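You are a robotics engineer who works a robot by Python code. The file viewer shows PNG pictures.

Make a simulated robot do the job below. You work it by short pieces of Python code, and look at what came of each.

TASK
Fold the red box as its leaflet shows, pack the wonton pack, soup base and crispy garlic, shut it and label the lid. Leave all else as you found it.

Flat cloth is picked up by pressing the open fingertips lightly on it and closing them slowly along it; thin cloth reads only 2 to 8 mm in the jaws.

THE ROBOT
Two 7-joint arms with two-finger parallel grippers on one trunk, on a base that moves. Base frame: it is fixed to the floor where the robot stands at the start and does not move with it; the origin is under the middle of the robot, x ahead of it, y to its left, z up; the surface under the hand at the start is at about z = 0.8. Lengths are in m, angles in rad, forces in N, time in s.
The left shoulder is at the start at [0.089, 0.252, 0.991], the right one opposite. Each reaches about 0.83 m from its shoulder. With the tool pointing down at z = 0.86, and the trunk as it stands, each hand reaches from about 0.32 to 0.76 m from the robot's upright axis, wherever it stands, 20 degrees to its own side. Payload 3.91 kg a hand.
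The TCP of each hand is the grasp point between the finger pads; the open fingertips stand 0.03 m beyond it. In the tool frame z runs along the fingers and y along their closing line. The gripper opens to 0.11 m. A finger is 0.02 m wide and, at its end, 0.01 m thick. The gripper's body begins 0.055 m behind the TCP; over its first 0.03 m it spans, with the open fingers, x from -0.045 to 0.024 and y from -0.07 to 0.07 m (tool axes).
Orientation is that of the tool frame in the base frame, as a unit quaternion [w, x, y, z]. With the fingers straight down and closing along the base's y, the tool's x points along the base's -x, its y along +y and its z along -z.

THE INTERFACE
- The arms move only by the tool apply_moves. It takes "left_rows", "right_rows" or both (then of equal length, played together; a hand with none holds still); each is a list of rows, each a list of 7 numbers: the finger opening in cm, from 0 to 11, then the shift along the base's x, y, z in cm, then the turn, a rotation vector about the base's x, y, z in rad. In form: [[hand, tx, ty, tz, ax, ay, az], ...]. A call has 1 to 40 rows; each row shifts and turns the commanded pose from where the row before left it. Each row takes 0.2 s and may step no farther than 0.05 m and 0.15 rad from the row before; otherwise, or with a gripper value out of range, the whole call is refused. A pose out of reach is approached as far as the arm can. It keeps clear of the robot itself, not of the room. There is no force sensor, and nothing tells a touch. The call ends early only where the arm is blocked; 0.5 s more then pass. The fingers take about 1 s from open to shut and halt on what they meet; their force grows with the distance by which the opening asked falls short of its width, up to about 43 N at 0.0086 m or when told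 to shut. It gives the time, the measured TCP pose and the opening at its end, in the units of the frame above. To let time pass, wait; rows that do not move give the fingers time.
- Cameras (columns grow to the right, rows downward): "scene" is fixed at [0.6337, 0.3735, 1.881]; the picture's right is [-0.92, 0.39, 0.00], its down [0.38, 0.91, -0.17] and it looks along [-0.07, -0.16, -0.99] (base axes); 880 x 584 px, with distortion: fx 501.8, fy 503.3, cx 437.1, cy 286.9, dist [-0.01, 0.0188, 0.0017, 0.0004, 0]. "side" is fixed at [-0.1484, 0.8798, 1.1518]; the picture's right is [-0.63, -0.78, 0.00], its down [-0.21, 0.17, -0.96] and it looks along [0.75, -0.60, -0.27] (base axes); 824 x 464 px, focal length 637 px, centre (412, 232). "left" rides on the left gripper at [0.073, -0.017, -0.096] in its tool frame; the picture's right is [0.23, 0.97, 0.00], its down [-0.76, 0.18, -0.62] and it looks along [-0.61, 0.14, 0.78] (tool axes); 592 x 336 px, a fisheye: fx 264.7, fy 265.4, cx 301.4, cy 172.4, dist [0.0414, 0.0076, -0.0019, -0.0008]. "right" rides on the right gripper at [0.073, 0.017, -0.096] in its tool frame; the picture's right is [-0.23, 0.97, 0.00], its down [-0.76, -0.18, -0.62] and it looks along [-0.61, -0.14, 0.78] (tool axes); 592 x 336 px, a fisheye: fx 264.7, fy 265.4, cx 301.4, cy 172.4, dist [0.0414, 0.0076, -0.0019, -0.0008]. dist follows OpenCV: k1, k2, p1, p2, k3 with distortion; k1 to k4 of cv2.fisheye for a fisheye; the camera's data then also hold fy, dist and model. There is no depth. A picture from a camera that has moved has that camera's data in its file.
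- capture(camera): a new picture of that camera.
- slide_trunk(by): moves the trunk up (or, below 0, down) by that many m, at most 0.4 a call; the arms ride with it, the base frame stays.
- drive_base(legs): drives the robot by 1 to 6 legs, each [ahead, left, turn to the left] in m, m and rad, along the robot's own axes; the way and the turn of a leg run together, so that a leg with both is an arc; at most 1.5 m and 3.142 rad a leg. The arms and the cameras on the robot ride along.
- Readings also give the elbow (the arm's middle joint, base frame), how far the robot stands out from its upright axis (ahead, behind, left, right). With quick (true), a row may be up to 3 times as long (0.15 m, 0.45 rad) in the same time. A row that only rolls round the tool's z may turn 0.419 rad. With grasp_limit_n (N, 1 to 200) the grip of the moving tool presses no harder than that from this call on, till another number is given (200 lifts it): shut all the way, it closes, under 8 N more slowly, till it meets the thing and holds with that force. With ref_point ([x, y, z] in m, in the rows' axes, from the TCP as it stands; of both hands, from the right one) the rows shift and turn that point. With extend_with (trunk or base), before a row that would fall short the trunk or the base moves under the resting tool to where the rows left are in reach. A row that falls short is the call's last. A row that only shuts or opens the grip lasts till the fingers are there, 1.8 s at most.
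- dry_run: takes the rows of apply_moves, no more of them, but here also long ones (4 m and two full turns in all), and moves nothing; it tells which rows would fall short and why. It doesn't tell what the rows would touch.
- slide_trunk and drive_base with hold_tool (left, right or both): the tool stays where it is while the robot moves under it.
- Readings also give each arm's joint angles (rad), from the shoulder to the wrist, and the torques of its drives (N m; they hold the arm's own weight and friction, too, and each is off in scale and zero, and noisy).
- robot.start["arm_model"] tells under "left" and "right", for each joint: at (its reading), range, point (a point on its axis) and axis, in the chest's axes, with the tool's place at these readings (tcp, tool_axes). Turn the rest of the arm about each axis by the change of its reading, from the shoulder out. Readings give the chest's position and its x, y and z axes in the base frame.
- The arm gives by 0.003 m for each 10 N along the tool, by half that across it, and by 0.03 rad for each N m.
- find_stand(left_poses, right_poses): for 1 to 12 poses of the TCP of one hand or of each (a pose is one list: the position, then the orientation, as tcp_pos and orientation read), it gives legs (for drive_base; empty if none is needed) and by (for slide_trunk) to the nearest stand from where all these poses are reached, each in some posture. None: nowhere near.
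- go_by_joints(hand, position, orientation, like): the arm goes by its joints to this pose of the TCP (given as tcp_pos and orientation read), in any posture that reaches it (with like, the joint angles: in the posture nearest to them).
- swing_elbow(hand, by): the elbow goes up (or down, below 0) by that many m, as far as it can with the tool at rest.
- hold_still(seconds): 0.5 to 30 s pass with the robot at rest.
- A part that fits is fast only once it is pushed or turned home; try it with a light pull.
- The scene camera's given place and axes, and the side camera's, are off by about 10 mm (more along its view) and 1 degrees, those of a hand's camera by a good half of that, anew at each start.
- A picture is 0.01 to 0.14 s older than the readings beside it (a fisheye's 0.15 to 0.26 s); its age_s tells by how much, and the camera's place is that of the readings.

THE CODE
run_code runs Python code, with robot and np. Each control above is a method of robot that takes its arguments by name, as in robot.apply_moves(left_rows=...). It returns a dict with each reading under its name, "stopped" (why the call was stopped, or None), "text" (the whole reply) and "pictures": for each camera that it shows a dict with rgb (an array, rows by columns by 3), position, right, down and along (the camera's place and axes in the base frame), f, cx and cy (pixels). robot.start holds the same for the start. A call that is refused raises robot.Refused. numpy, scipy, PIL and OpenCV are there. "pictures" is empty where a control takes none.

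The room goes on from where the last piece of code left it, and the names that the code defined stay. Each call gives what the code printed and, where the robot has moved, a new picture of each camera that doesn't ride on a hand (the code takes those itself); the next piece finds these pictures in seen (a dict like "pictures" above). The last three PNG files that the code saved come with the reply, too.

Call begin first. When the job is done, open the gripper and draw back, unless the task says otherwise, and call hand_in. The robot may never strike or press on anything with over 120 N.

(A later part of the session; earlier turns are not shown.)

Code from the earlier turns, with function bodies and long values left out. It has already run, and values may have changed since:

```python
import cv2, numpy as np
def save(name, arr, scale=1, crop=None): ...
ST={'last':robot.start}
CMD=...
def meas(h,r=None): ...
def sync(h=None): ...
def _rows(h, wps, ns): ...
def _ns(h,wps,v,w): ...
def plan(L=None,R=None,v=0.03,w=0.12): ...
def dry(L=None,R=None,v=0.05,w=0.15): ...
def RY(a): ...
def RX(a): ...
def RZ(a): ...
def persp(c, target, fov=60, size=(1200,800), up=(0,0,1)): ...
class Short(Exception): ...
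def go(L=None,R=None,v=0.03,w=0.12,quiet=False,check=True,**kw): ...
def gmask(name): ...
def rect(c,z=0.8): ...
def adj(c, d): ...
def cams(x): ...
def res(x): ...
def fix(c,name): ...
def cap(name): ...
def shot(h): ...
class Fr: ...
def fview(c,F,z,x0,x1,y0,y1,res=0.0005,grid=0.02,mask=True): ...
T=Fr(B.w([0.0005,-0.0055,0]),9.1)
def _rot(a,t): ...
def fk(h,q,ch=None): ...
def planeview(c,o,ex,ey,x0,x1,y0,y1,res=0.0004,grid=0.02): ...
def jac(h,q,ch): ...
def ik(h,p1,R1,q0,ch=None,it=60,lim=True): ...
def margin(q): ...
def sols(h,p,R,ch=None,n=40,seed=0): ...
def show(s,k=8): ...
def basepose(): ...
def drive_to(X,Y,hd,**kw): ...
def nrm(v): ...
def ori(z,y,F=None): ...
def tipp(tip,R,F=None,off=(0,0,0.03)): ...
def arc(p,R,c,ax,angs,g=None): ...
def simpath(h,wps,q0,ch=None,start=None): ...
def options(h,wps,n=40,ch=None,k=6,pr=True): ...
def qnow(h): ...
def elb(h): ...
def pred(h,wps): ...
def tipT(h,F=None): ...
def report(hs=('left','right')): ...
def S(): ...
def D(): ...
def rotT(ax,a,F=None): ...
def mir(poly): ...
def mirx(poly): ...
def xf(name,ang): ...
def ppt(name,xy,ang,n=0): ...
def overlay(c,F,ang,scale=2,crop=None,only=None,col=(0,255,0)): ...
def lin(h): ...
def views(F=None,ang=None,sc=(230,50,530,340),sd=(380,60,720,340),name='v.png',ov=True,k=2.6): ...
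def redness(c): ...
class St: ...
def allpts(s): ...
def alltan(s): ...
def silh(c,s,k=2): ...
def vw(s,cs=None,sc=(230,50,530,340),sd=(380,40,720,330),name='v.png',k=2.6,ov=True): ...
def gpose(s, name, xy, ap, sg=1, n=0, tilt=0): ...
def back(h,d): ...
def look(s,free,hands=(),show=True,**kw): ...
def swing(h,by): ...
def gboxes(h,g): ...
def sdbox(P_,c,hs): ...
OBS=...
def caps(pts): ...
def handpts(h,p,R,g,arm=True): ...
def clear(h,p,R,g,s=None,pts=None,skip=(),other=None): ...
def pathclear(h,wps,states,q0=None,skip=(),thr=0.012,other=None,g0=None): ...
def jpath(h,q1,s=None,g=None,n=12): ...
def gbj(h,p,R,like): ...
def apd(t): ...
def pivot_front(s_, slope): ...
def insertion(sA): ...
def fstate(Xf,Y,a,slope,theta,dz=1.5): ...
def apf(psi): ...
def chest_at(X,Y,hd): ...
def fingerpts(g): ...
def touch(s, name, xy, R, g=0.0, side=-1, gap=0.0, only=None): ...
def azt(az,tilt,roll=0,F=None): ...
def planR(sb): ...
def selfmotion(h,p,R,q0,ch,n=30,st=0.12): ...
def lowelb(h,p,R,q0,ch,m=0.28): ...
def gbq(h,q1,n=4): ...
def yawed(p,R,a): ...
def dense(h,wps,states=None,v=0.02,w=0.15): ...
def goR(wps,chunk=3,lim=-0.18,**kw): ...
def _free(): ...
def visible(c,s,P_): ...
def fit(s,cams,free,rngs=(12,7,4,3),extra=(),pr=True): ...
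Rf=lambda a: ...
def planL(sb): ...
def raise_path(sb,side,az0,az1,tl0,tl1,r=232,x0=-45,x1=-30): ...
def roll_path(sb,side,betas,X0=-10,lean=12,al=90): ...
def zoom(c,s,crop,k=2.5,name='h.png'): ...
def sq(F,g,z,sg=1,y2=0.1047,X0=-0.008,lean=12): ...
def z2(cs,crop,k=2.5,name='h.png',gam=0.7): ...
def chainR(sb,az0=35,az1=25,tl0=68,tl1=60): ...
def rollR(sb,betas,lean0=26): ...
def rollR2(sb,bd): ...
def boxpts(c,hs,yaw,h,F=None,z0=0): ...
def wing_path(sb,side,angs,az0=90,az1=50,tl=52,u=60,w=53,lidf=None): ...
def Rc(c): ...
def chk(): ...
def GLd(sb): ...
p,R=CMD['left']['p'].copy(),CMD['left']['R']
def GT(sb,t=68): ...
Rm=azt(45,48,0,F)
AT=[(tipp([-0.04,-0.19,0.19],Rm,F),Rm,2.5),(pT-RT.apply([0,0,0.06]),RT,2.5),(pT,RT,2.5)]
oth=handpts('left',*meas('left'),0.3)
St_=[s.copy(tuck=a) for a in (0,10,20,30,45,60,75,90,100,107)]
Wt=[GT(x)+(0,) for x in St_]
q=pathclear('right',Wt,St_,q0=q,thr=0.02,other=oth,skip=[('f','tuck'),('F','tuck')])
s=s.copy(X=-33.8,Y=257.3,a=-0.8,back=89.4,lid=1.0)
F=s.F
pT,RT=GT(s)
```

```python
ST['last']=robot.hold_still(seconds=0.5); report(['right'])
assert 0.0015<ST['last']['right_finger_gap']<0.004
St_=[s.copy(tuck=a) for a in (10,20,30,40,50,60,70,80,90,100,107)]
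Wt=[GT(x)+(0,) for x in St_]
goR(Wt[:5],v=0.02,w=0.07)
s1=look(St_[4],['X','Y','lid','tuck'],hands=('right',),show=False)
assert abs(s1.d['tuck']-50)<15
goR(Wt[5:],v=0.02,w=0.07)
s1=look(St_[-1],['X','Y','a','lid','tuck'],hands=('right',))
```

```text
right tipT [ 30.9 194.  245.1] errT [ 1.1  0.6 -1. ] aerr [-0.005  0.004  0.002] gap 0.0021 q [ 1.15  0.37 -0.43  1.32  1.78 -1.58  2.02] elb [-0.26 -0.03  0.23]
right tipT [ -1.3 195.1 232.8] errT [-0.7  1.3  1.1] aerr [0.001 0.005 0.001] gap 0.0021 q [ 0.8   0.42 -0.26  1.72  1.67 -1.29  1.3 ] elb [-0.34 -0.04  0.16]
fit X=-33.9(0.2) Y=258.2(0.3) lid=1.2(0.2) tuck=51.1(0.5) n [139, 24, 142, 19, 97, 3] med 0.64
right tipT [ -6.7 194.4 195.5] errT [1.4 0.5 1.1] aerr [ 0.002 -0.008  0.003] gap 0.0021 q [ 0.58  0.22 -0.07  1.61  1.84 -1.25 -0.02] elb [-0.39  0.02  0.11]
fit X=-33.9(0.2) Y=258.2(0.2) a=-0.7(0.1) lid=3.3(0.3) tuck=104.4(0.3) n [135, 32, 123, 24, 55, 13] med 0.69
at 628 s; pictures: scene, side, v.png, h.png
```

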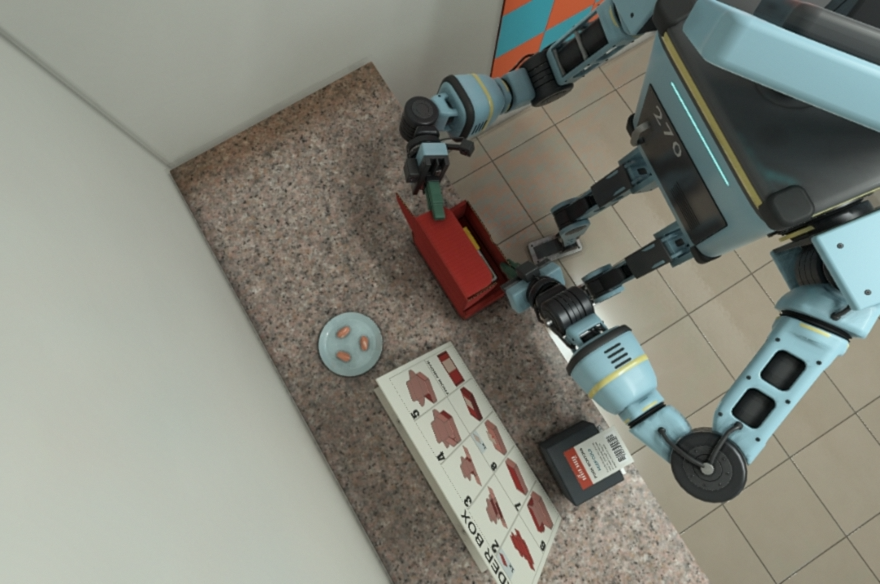

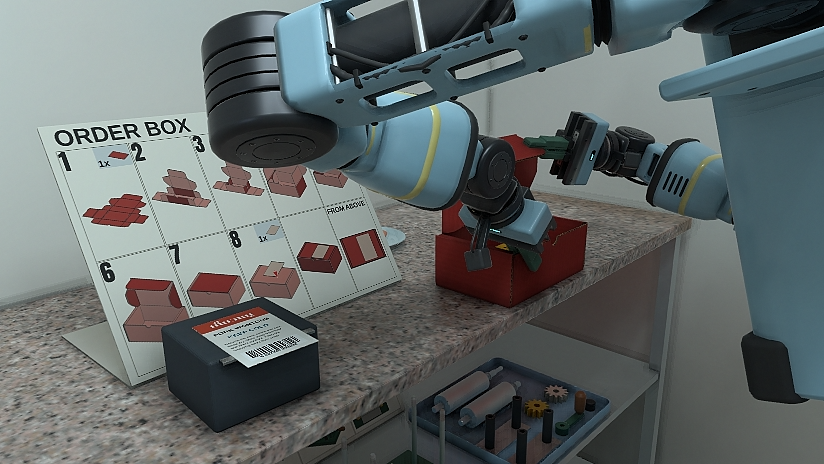

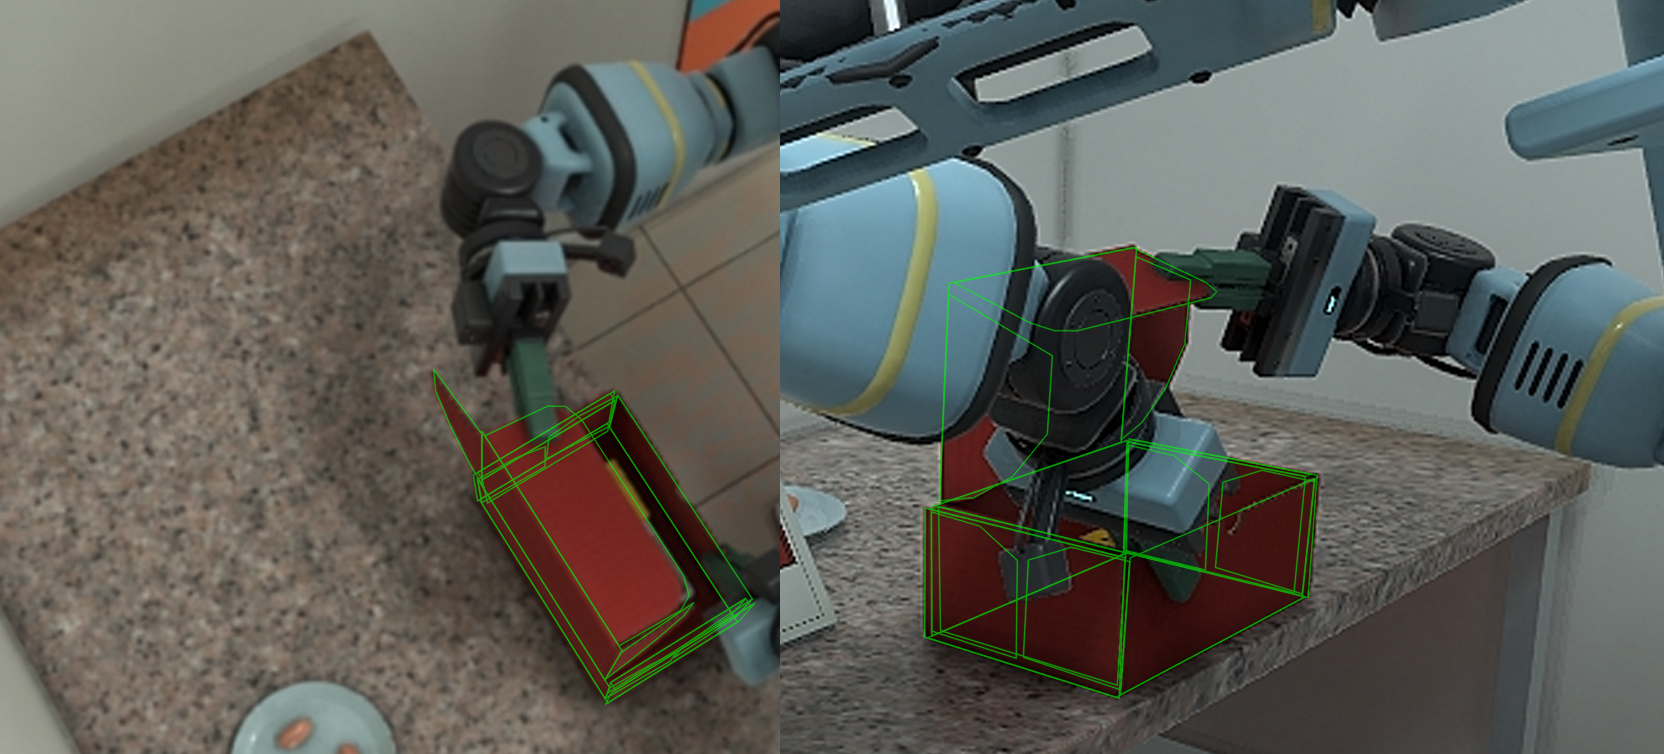

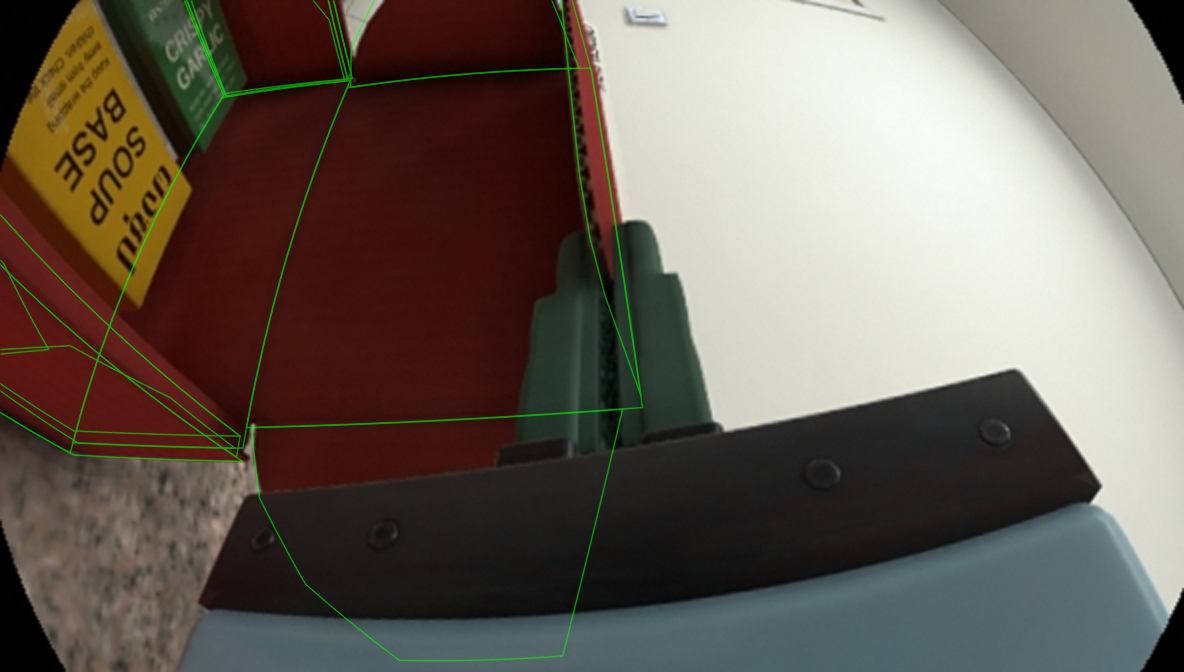

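```python
goR([GT(s.copy(tuck=a))+(0,) for a in (100,90,80,71)],v=0.02,w=0.08)
p,R=CMD['right']['p'].copy(),CMD['right']['R']
go(R=[(p,R,2.5)],quiet=True)
goR([(p-R.apply([0,0,0.06]),R,2.5)],v=0.015)
s=look(s.copy(tuck=68),['X','Y','a','lid','tuck'],hands=('right',)); F=s.F
WR,SR=wing_path(s,'R',[0,15,30,45,60,75,90,105,120,129],az0=85)
p0,R0,_=WR[0]
AR=[(p0+F.R.apply([-0.04,-0.05,0.07]),R0,0),(p0+F.R.apply([0.008,-0.045,0.015]),R0,0),(p0+F.R.apply([0.008,0,0]),R0,0)]
q=pathclear('right',*dense('right',AR,s),thr=0.02,other=oth)
q=pathclear('right',WR,SR,q0=q,other=oth,skip=[('f','wingR'),('F','wingR')],thr=0.02)
```

```text
right tipT [ -6.9 193.8 218.5] errT [ 0.6 -0.1 -0.6] aerr [-0.    -0.008 -0.004] gap 0.0021 q [ 0.67  0.37 -0.19  1.76  1.7  -1.2   0.85] elb [-0.38 -0.03  0.13]
right tipT [-29.4 138.2 225.8] errT [ 0.2 -0.4 -0.4] aerr [-0.    -0.008 -0.004] gap 0.0248 q [ 0.62  0.47 -0.08  1.77  1.81 -1.27  0.82] elb [-0.4  -0.05  0.14]
fit X=-34.9(0.1) Y=258.5(0.2) a=-0.9(0.1) lid=0.4(0.3) tuck=72.1(0.5) n [143, 21, 150, 19, 179, 29] med 0.53
right margin 0.21 qend [ 1.13  0.38 -0.38  1.12  1.46 -1.66 -1.31] elb [-0.27 -0.04  0.22] minY -0.08 | close: F+/wingR 10@20, f+/wingR 14@20
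right margin 0.34 qend [ 0.67  0.41 -0.34  1.97  1.04 -1.33 -0.49] elb [-0.38 -0.03  0.13] minY -0.06 | close: blk/tuck 16@9
at 633 s; pictures: scene, side, v.png, h.png
```

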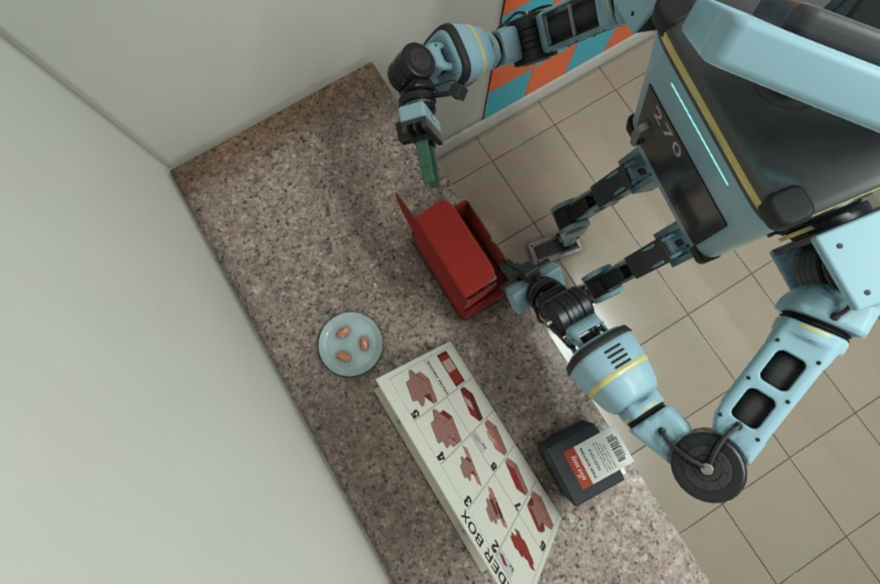

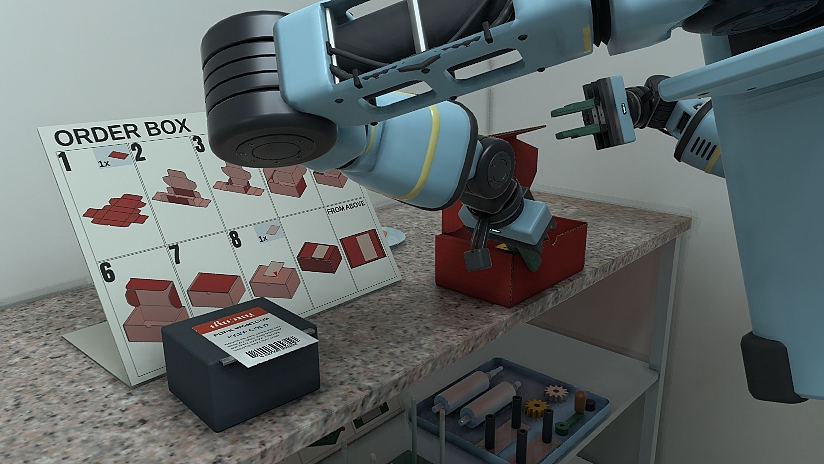

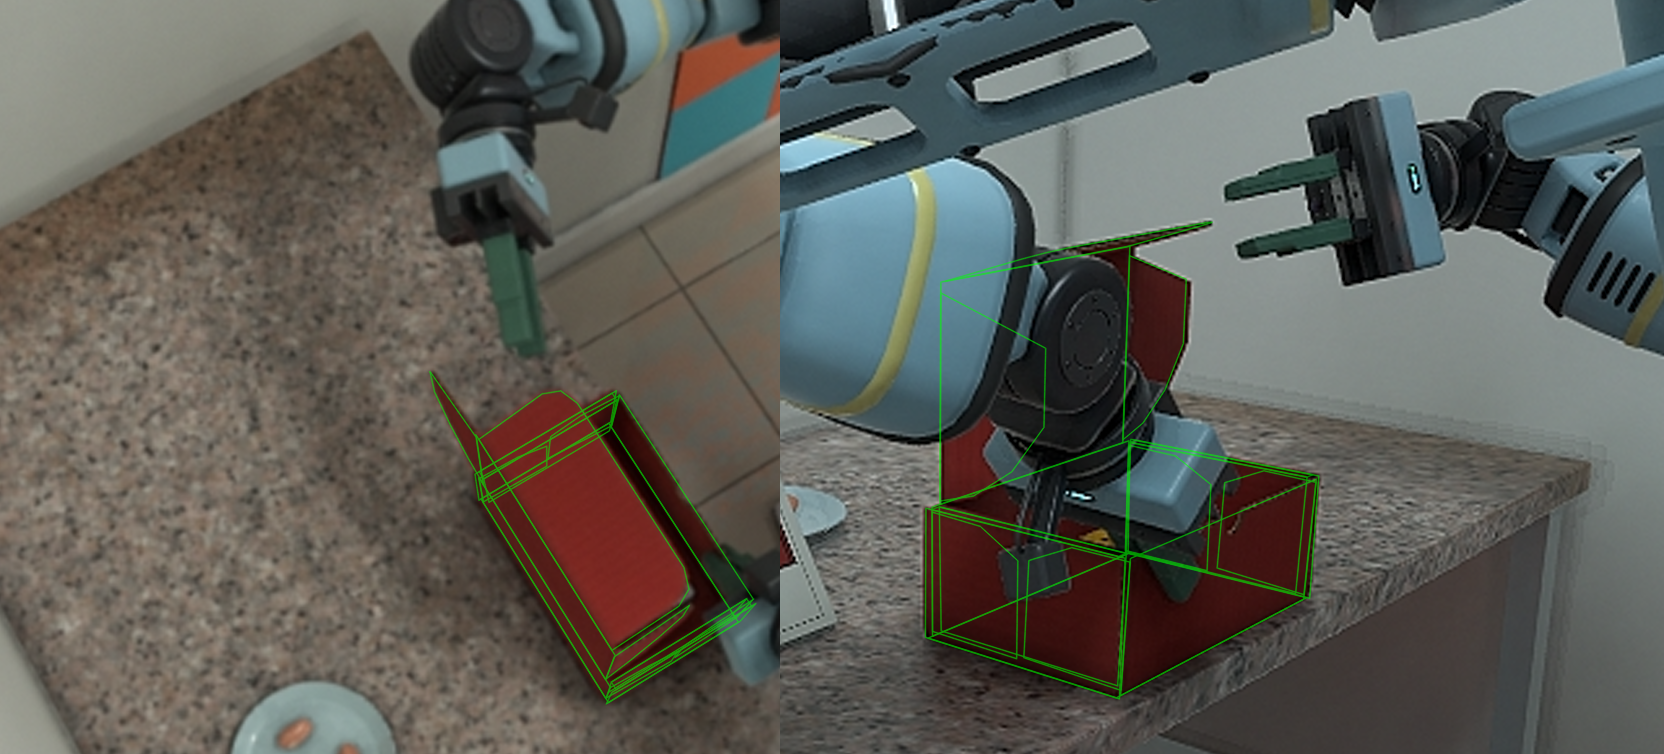

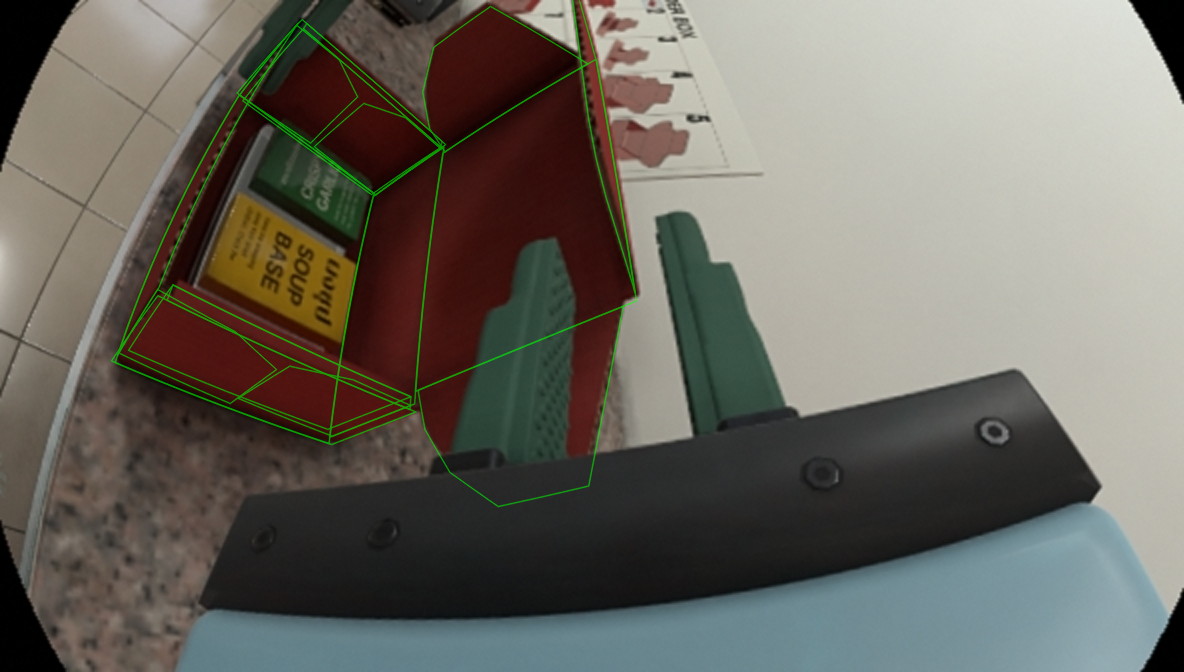

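```python
goR(AR[:2],v=0.03); goR(AR[2:],v=0.012)
goR(WR[:4],v=0.006)
s1=look(s.copy(wingR=31,lid=9),['X','Y','a','lid','wingR'],hands=('right',),show=False)
assert s1.d['wingR']>18 and abs(s1.d['a'])<4
goR(WR[4:8],v=0.006)
s1=look(s.copy(wingR=105,lid=5),['X','Y','a','lid','wingR'],hands=('right',)); report(['left'])
```

```text
right tipT [ 55.6  69.  152.7] errT [ 1.7  1.8 -1.5] aerr [ 0.005 -0.001  0.005] gap 0.0001 q [ 1.2   0.44 -0.4   1.02  1.53 -1.7  -1.39] elb [-0.26 -0.06  0.24]
right tipT [ 55.3 111.5 137.9] errT [ 0.6 -0.7 -1.3] aerr [0.005 0.001 0.003] gap 0.0001 q [ 1.14  0.4  -0.42  1.11  1.5  -1.64 -1.32] elb [-0.27 -0.05  0.22]
right tipT [  0.9 119.  138.5] errT [ 0.2 -0.4 -0.9] aerr [ 0.003 -0.    -0.001] gap 0.0001 q [ 0.97  0.49 -0.37  1.42  1.53 -1.62 -1.18] elb [-0.31 -0.06  0.19]
fit X=-34.8(0.2) Y=257.1(0.3) a=-1.3(0.2) lid=7.9(0.2) wingR=35.2(0.8) n [139, 19, 132, 17, 71, 8] med 0.75
right tipT [-23.  170.5 137.7] errT [ 0.7 -0.7 -1.7] aerr [-0.001 -0.004 -0.002] gap 0.0001 q [ 0.73  0.51 -0.36  1.86  1.28 -1.34 -0.7 ] elb [-0.37 -0.06  0.16]
fit X=-34.0(0.3) Y=257.6(0.3) a=-1.1(0.2) lid=8.7(0.3) wingR=106.7(1.9) n [139, 21, 119, 18, 68, 1] med 0.75
left tipT [-100.6  312.    52.6] errT [-0.2 -1.3 -0.8] aerr [0.001 0.002 0.002] gap 0.0027 q [ 1.54  0.68 -1.82  2.02  1.04 -0.56  0.05] elb [-0.13  0.75  0.31]
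at 648 s; pictures: scene, side, v.png, h.png
```

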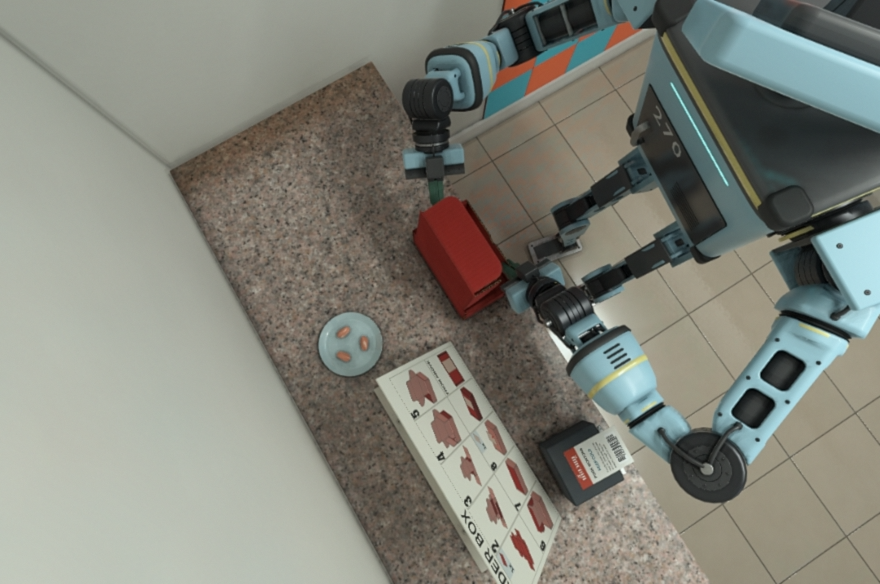

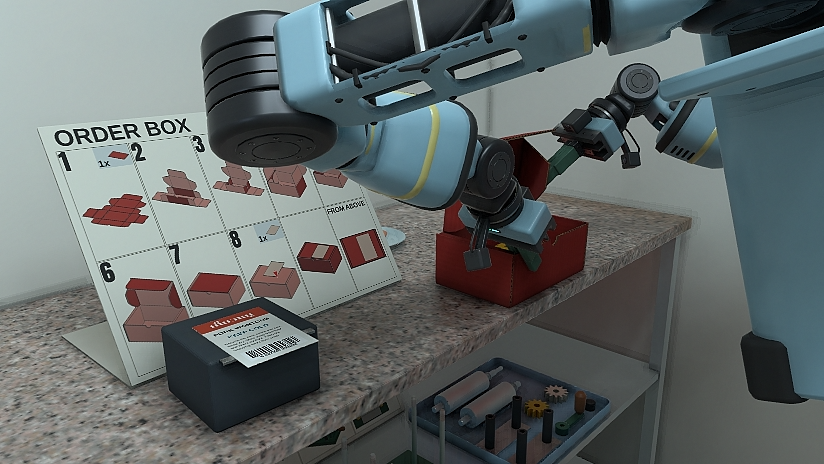

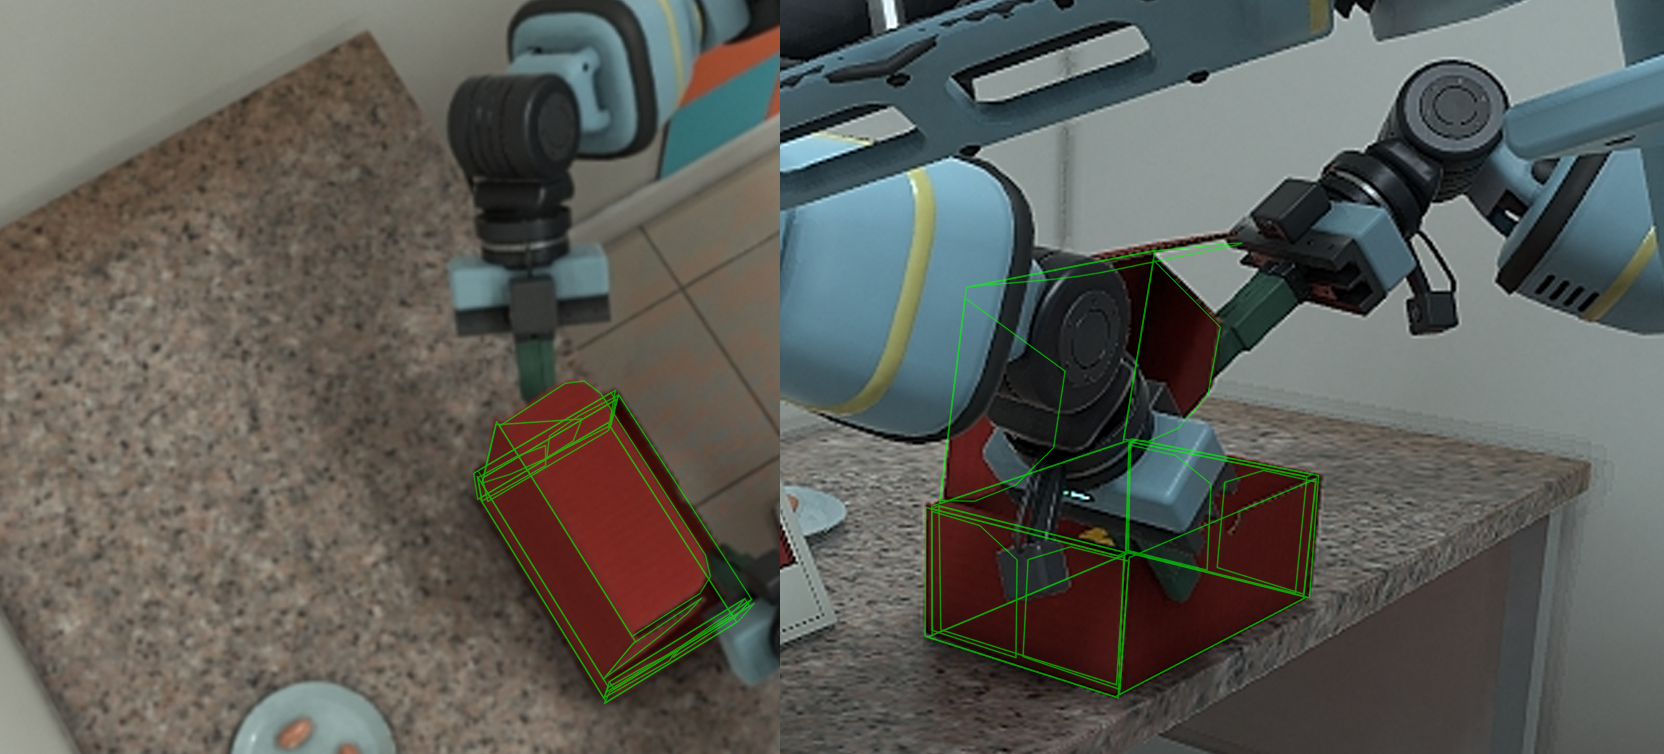

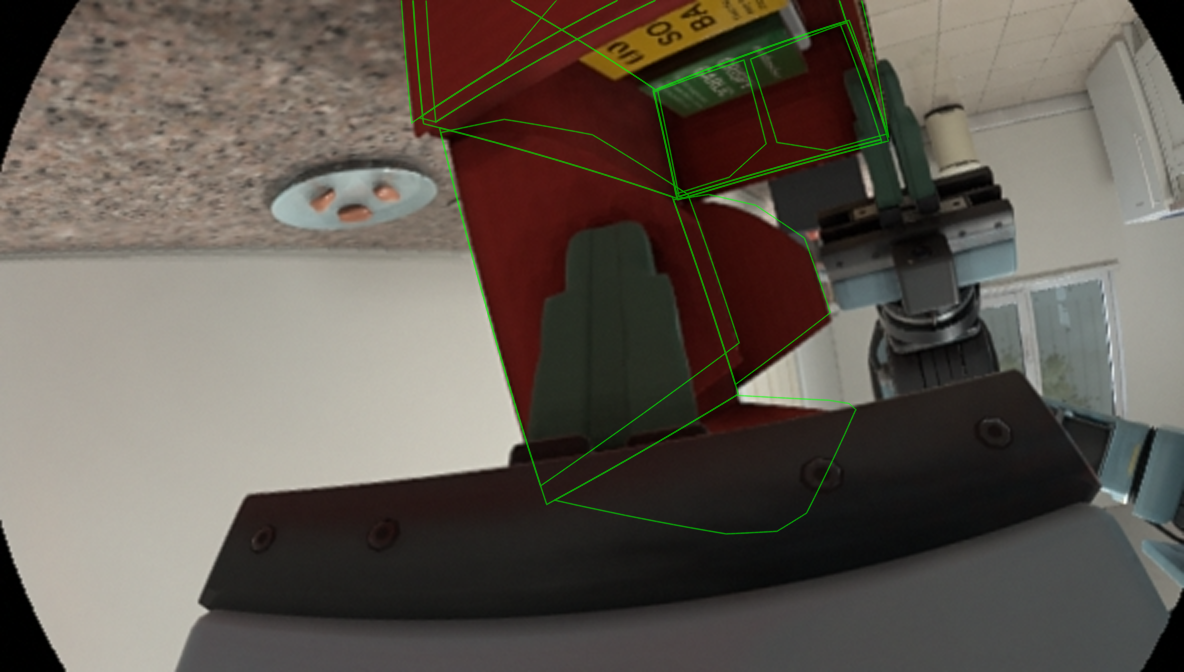

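```python
s=s.copy(tuck=69)
W2,S2=wing_path(s,'R',[112,120,127],az0=85,az1=58,tl=60)
q=pathclear('right',W2,[x.copy(lid=8) for x in S2],other=oth,skip=[('f','wingR'),('F','wingR')],thr=0.03)
goR(W2,v=0.005,w=0.06)
s1=look(s.copy(wingR=130,lid=6),['X','Y','a','lid','wingR','tuck'],hands=('right',),show=False)
Wb,_=wing_path(s,'R',[118,105,90,75,62],az0=85,az1=62,tl=60)
goR(Wb,v=0.007)
s1=look(s1.copy(wingR=92,lid=3),['X','Y','a','lid','wingR','tuck'],hands=('right',))
```

```text
right margin 0.64 qend [ 0.66  0.46 -0.33  1.87  1.29 -1.22 -0.73] elb [-0.39 -0.05  0.14] minY -0.05 | close: blk/tuck 22@2, f-/lid 27@2
right tipT [-15.1 190.4 138.8] errT [ 1.9 -1.4 -0.6] aerr [-0.    -0.002 -0.002] gap 0.0001 q [ 0.66  0.45 -0.32  1.86  1.29 -1.22 -0.74] elb [-0.38 -0.05  0.14]
fit X=-32.8(0.2) Y=258.9(0.2) a=-0.2(0.2) lid=6.1(0.3) wingR=128.9(1.0) tuck=69.5(1.0) n [143, 23, 138, 17, 71, 1] med 0.64
right tipT [-12.2 131.3 138.7] errT [ 0.3 -0.3 -0.8] aerr [0.006 0.    0.003] gap 0.0001 q [ 0.89  0.49 -0.34  1.45  1.64 -1.56 -1.22] elb [-0.33 -0.07  0.18]
fit X=-33.4(0.2) Y=258.0(0.3) a=-0.7(0.2) lid=2.6(0.3) wingR=90.7(1.8) tuck=71.7(1.0) n [145, 23, 136, 17, 67, 0] med 0.61
at 655 s; pictures: scene, side, v.png, h.png
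```

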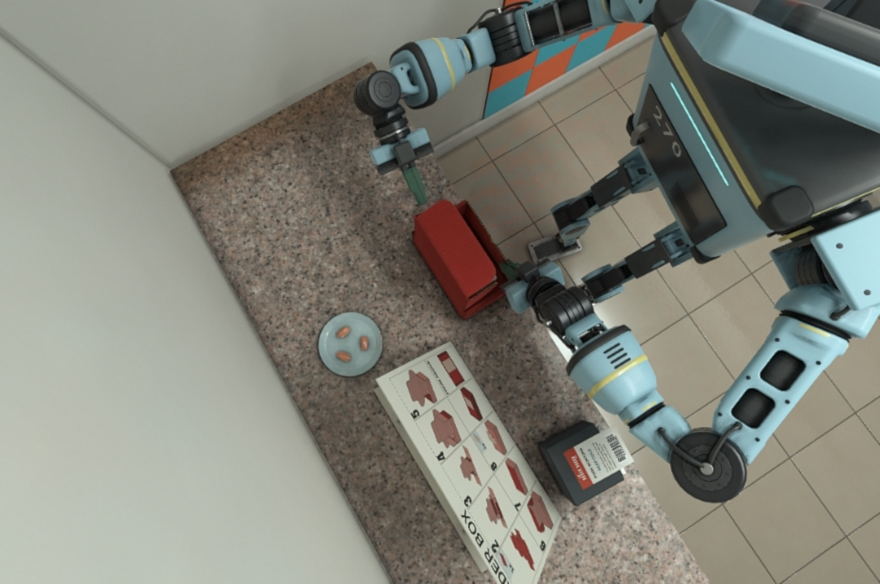

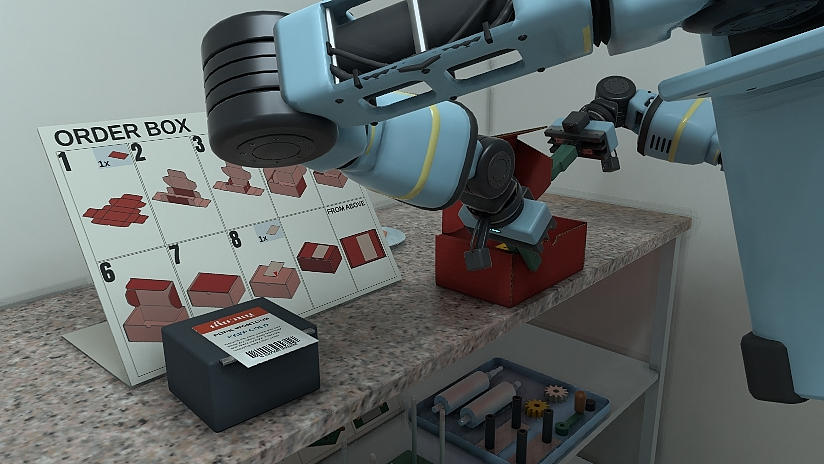

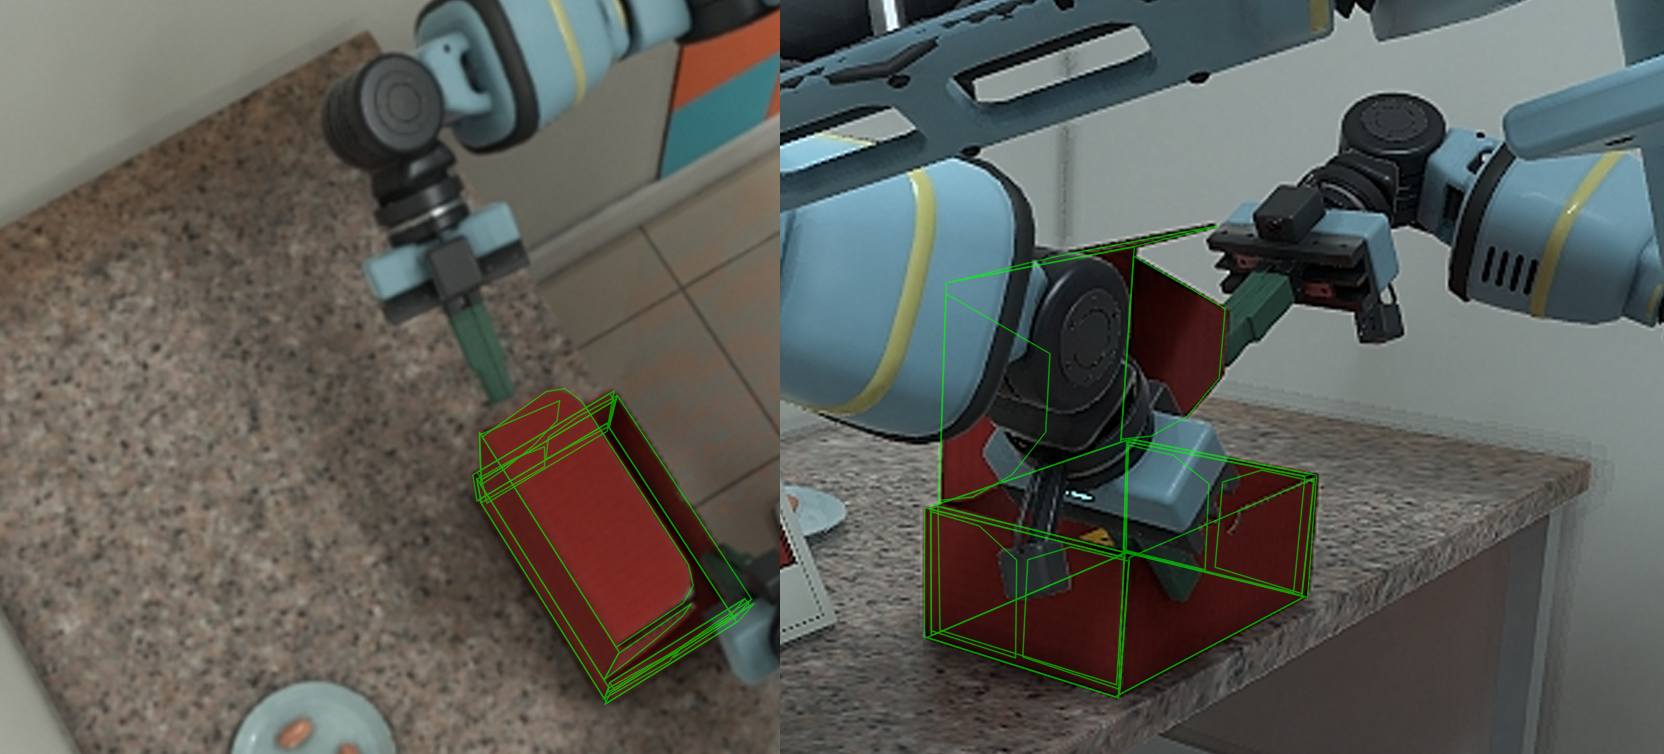

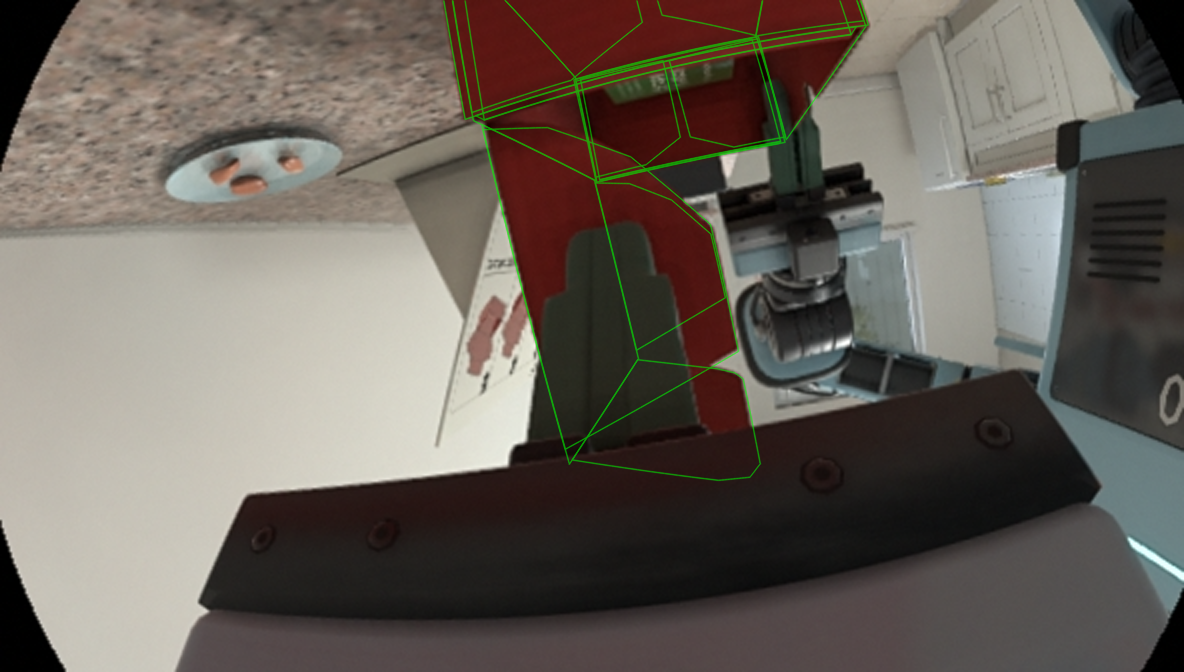

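```python
s=s1.copy(); F=s.F
Rv=azt(0,48,0,F); pv=F.w([-0.085,-0.105,0.135])
p,R=CMD['right']['p'].copy(),CMD['right']['R']; Rm=azt(40,55,0,F)
wp=[(tipp([-0.04,-0.16,0.135],Rm,F),Rm,0),(pv+F.R.apply([0,-0.03,0]),Rv,6),(pv,Rv,9)]
q=pathclear('right',*dense('right',wp,s),thr=0.025,other=oth)
goR(wp,v=0.025)
s=look(s,['X','Y','a','lid','wingR','wingL','tuck'],hands=('right',)); c1=ST['cams'][-1]
save('a.png',np.uint8(255*(persp(c1,s.F.w([0.03,-0.05,0.12]),fov=55,size=(1300,900))/255.)**0.55))
```

```text
right margin 0.07 qend [ 0.26  0.2  -0.44  2.43 -0.11 -1.5   0.33] elb [-0.49  0.06  0.08] minY -0.09 | close: 
right tipT [-95.3 153.  112.8] errT [ 2.1 -1.  -2.1] aerr [-0.     0.001  0.007] gap 0.0895 q [ 0.25  0.18 -0.42  2.42 -0.11 -1.49  0.3 ] elb [-0.49  0.06  0.08]
fit X=-33.4(0.2) Y=257.3(0.2) a=-0.5(0.1) lid=3.4(0.3) wingR=90.5(0.5) wingL=95.2(0.8) tuck=71.1(0.7) n [142, 21, 135, 16, 102, 16] med 0.64
at 659 s; pictures: scene, side, v.png, h.png, a.png
```

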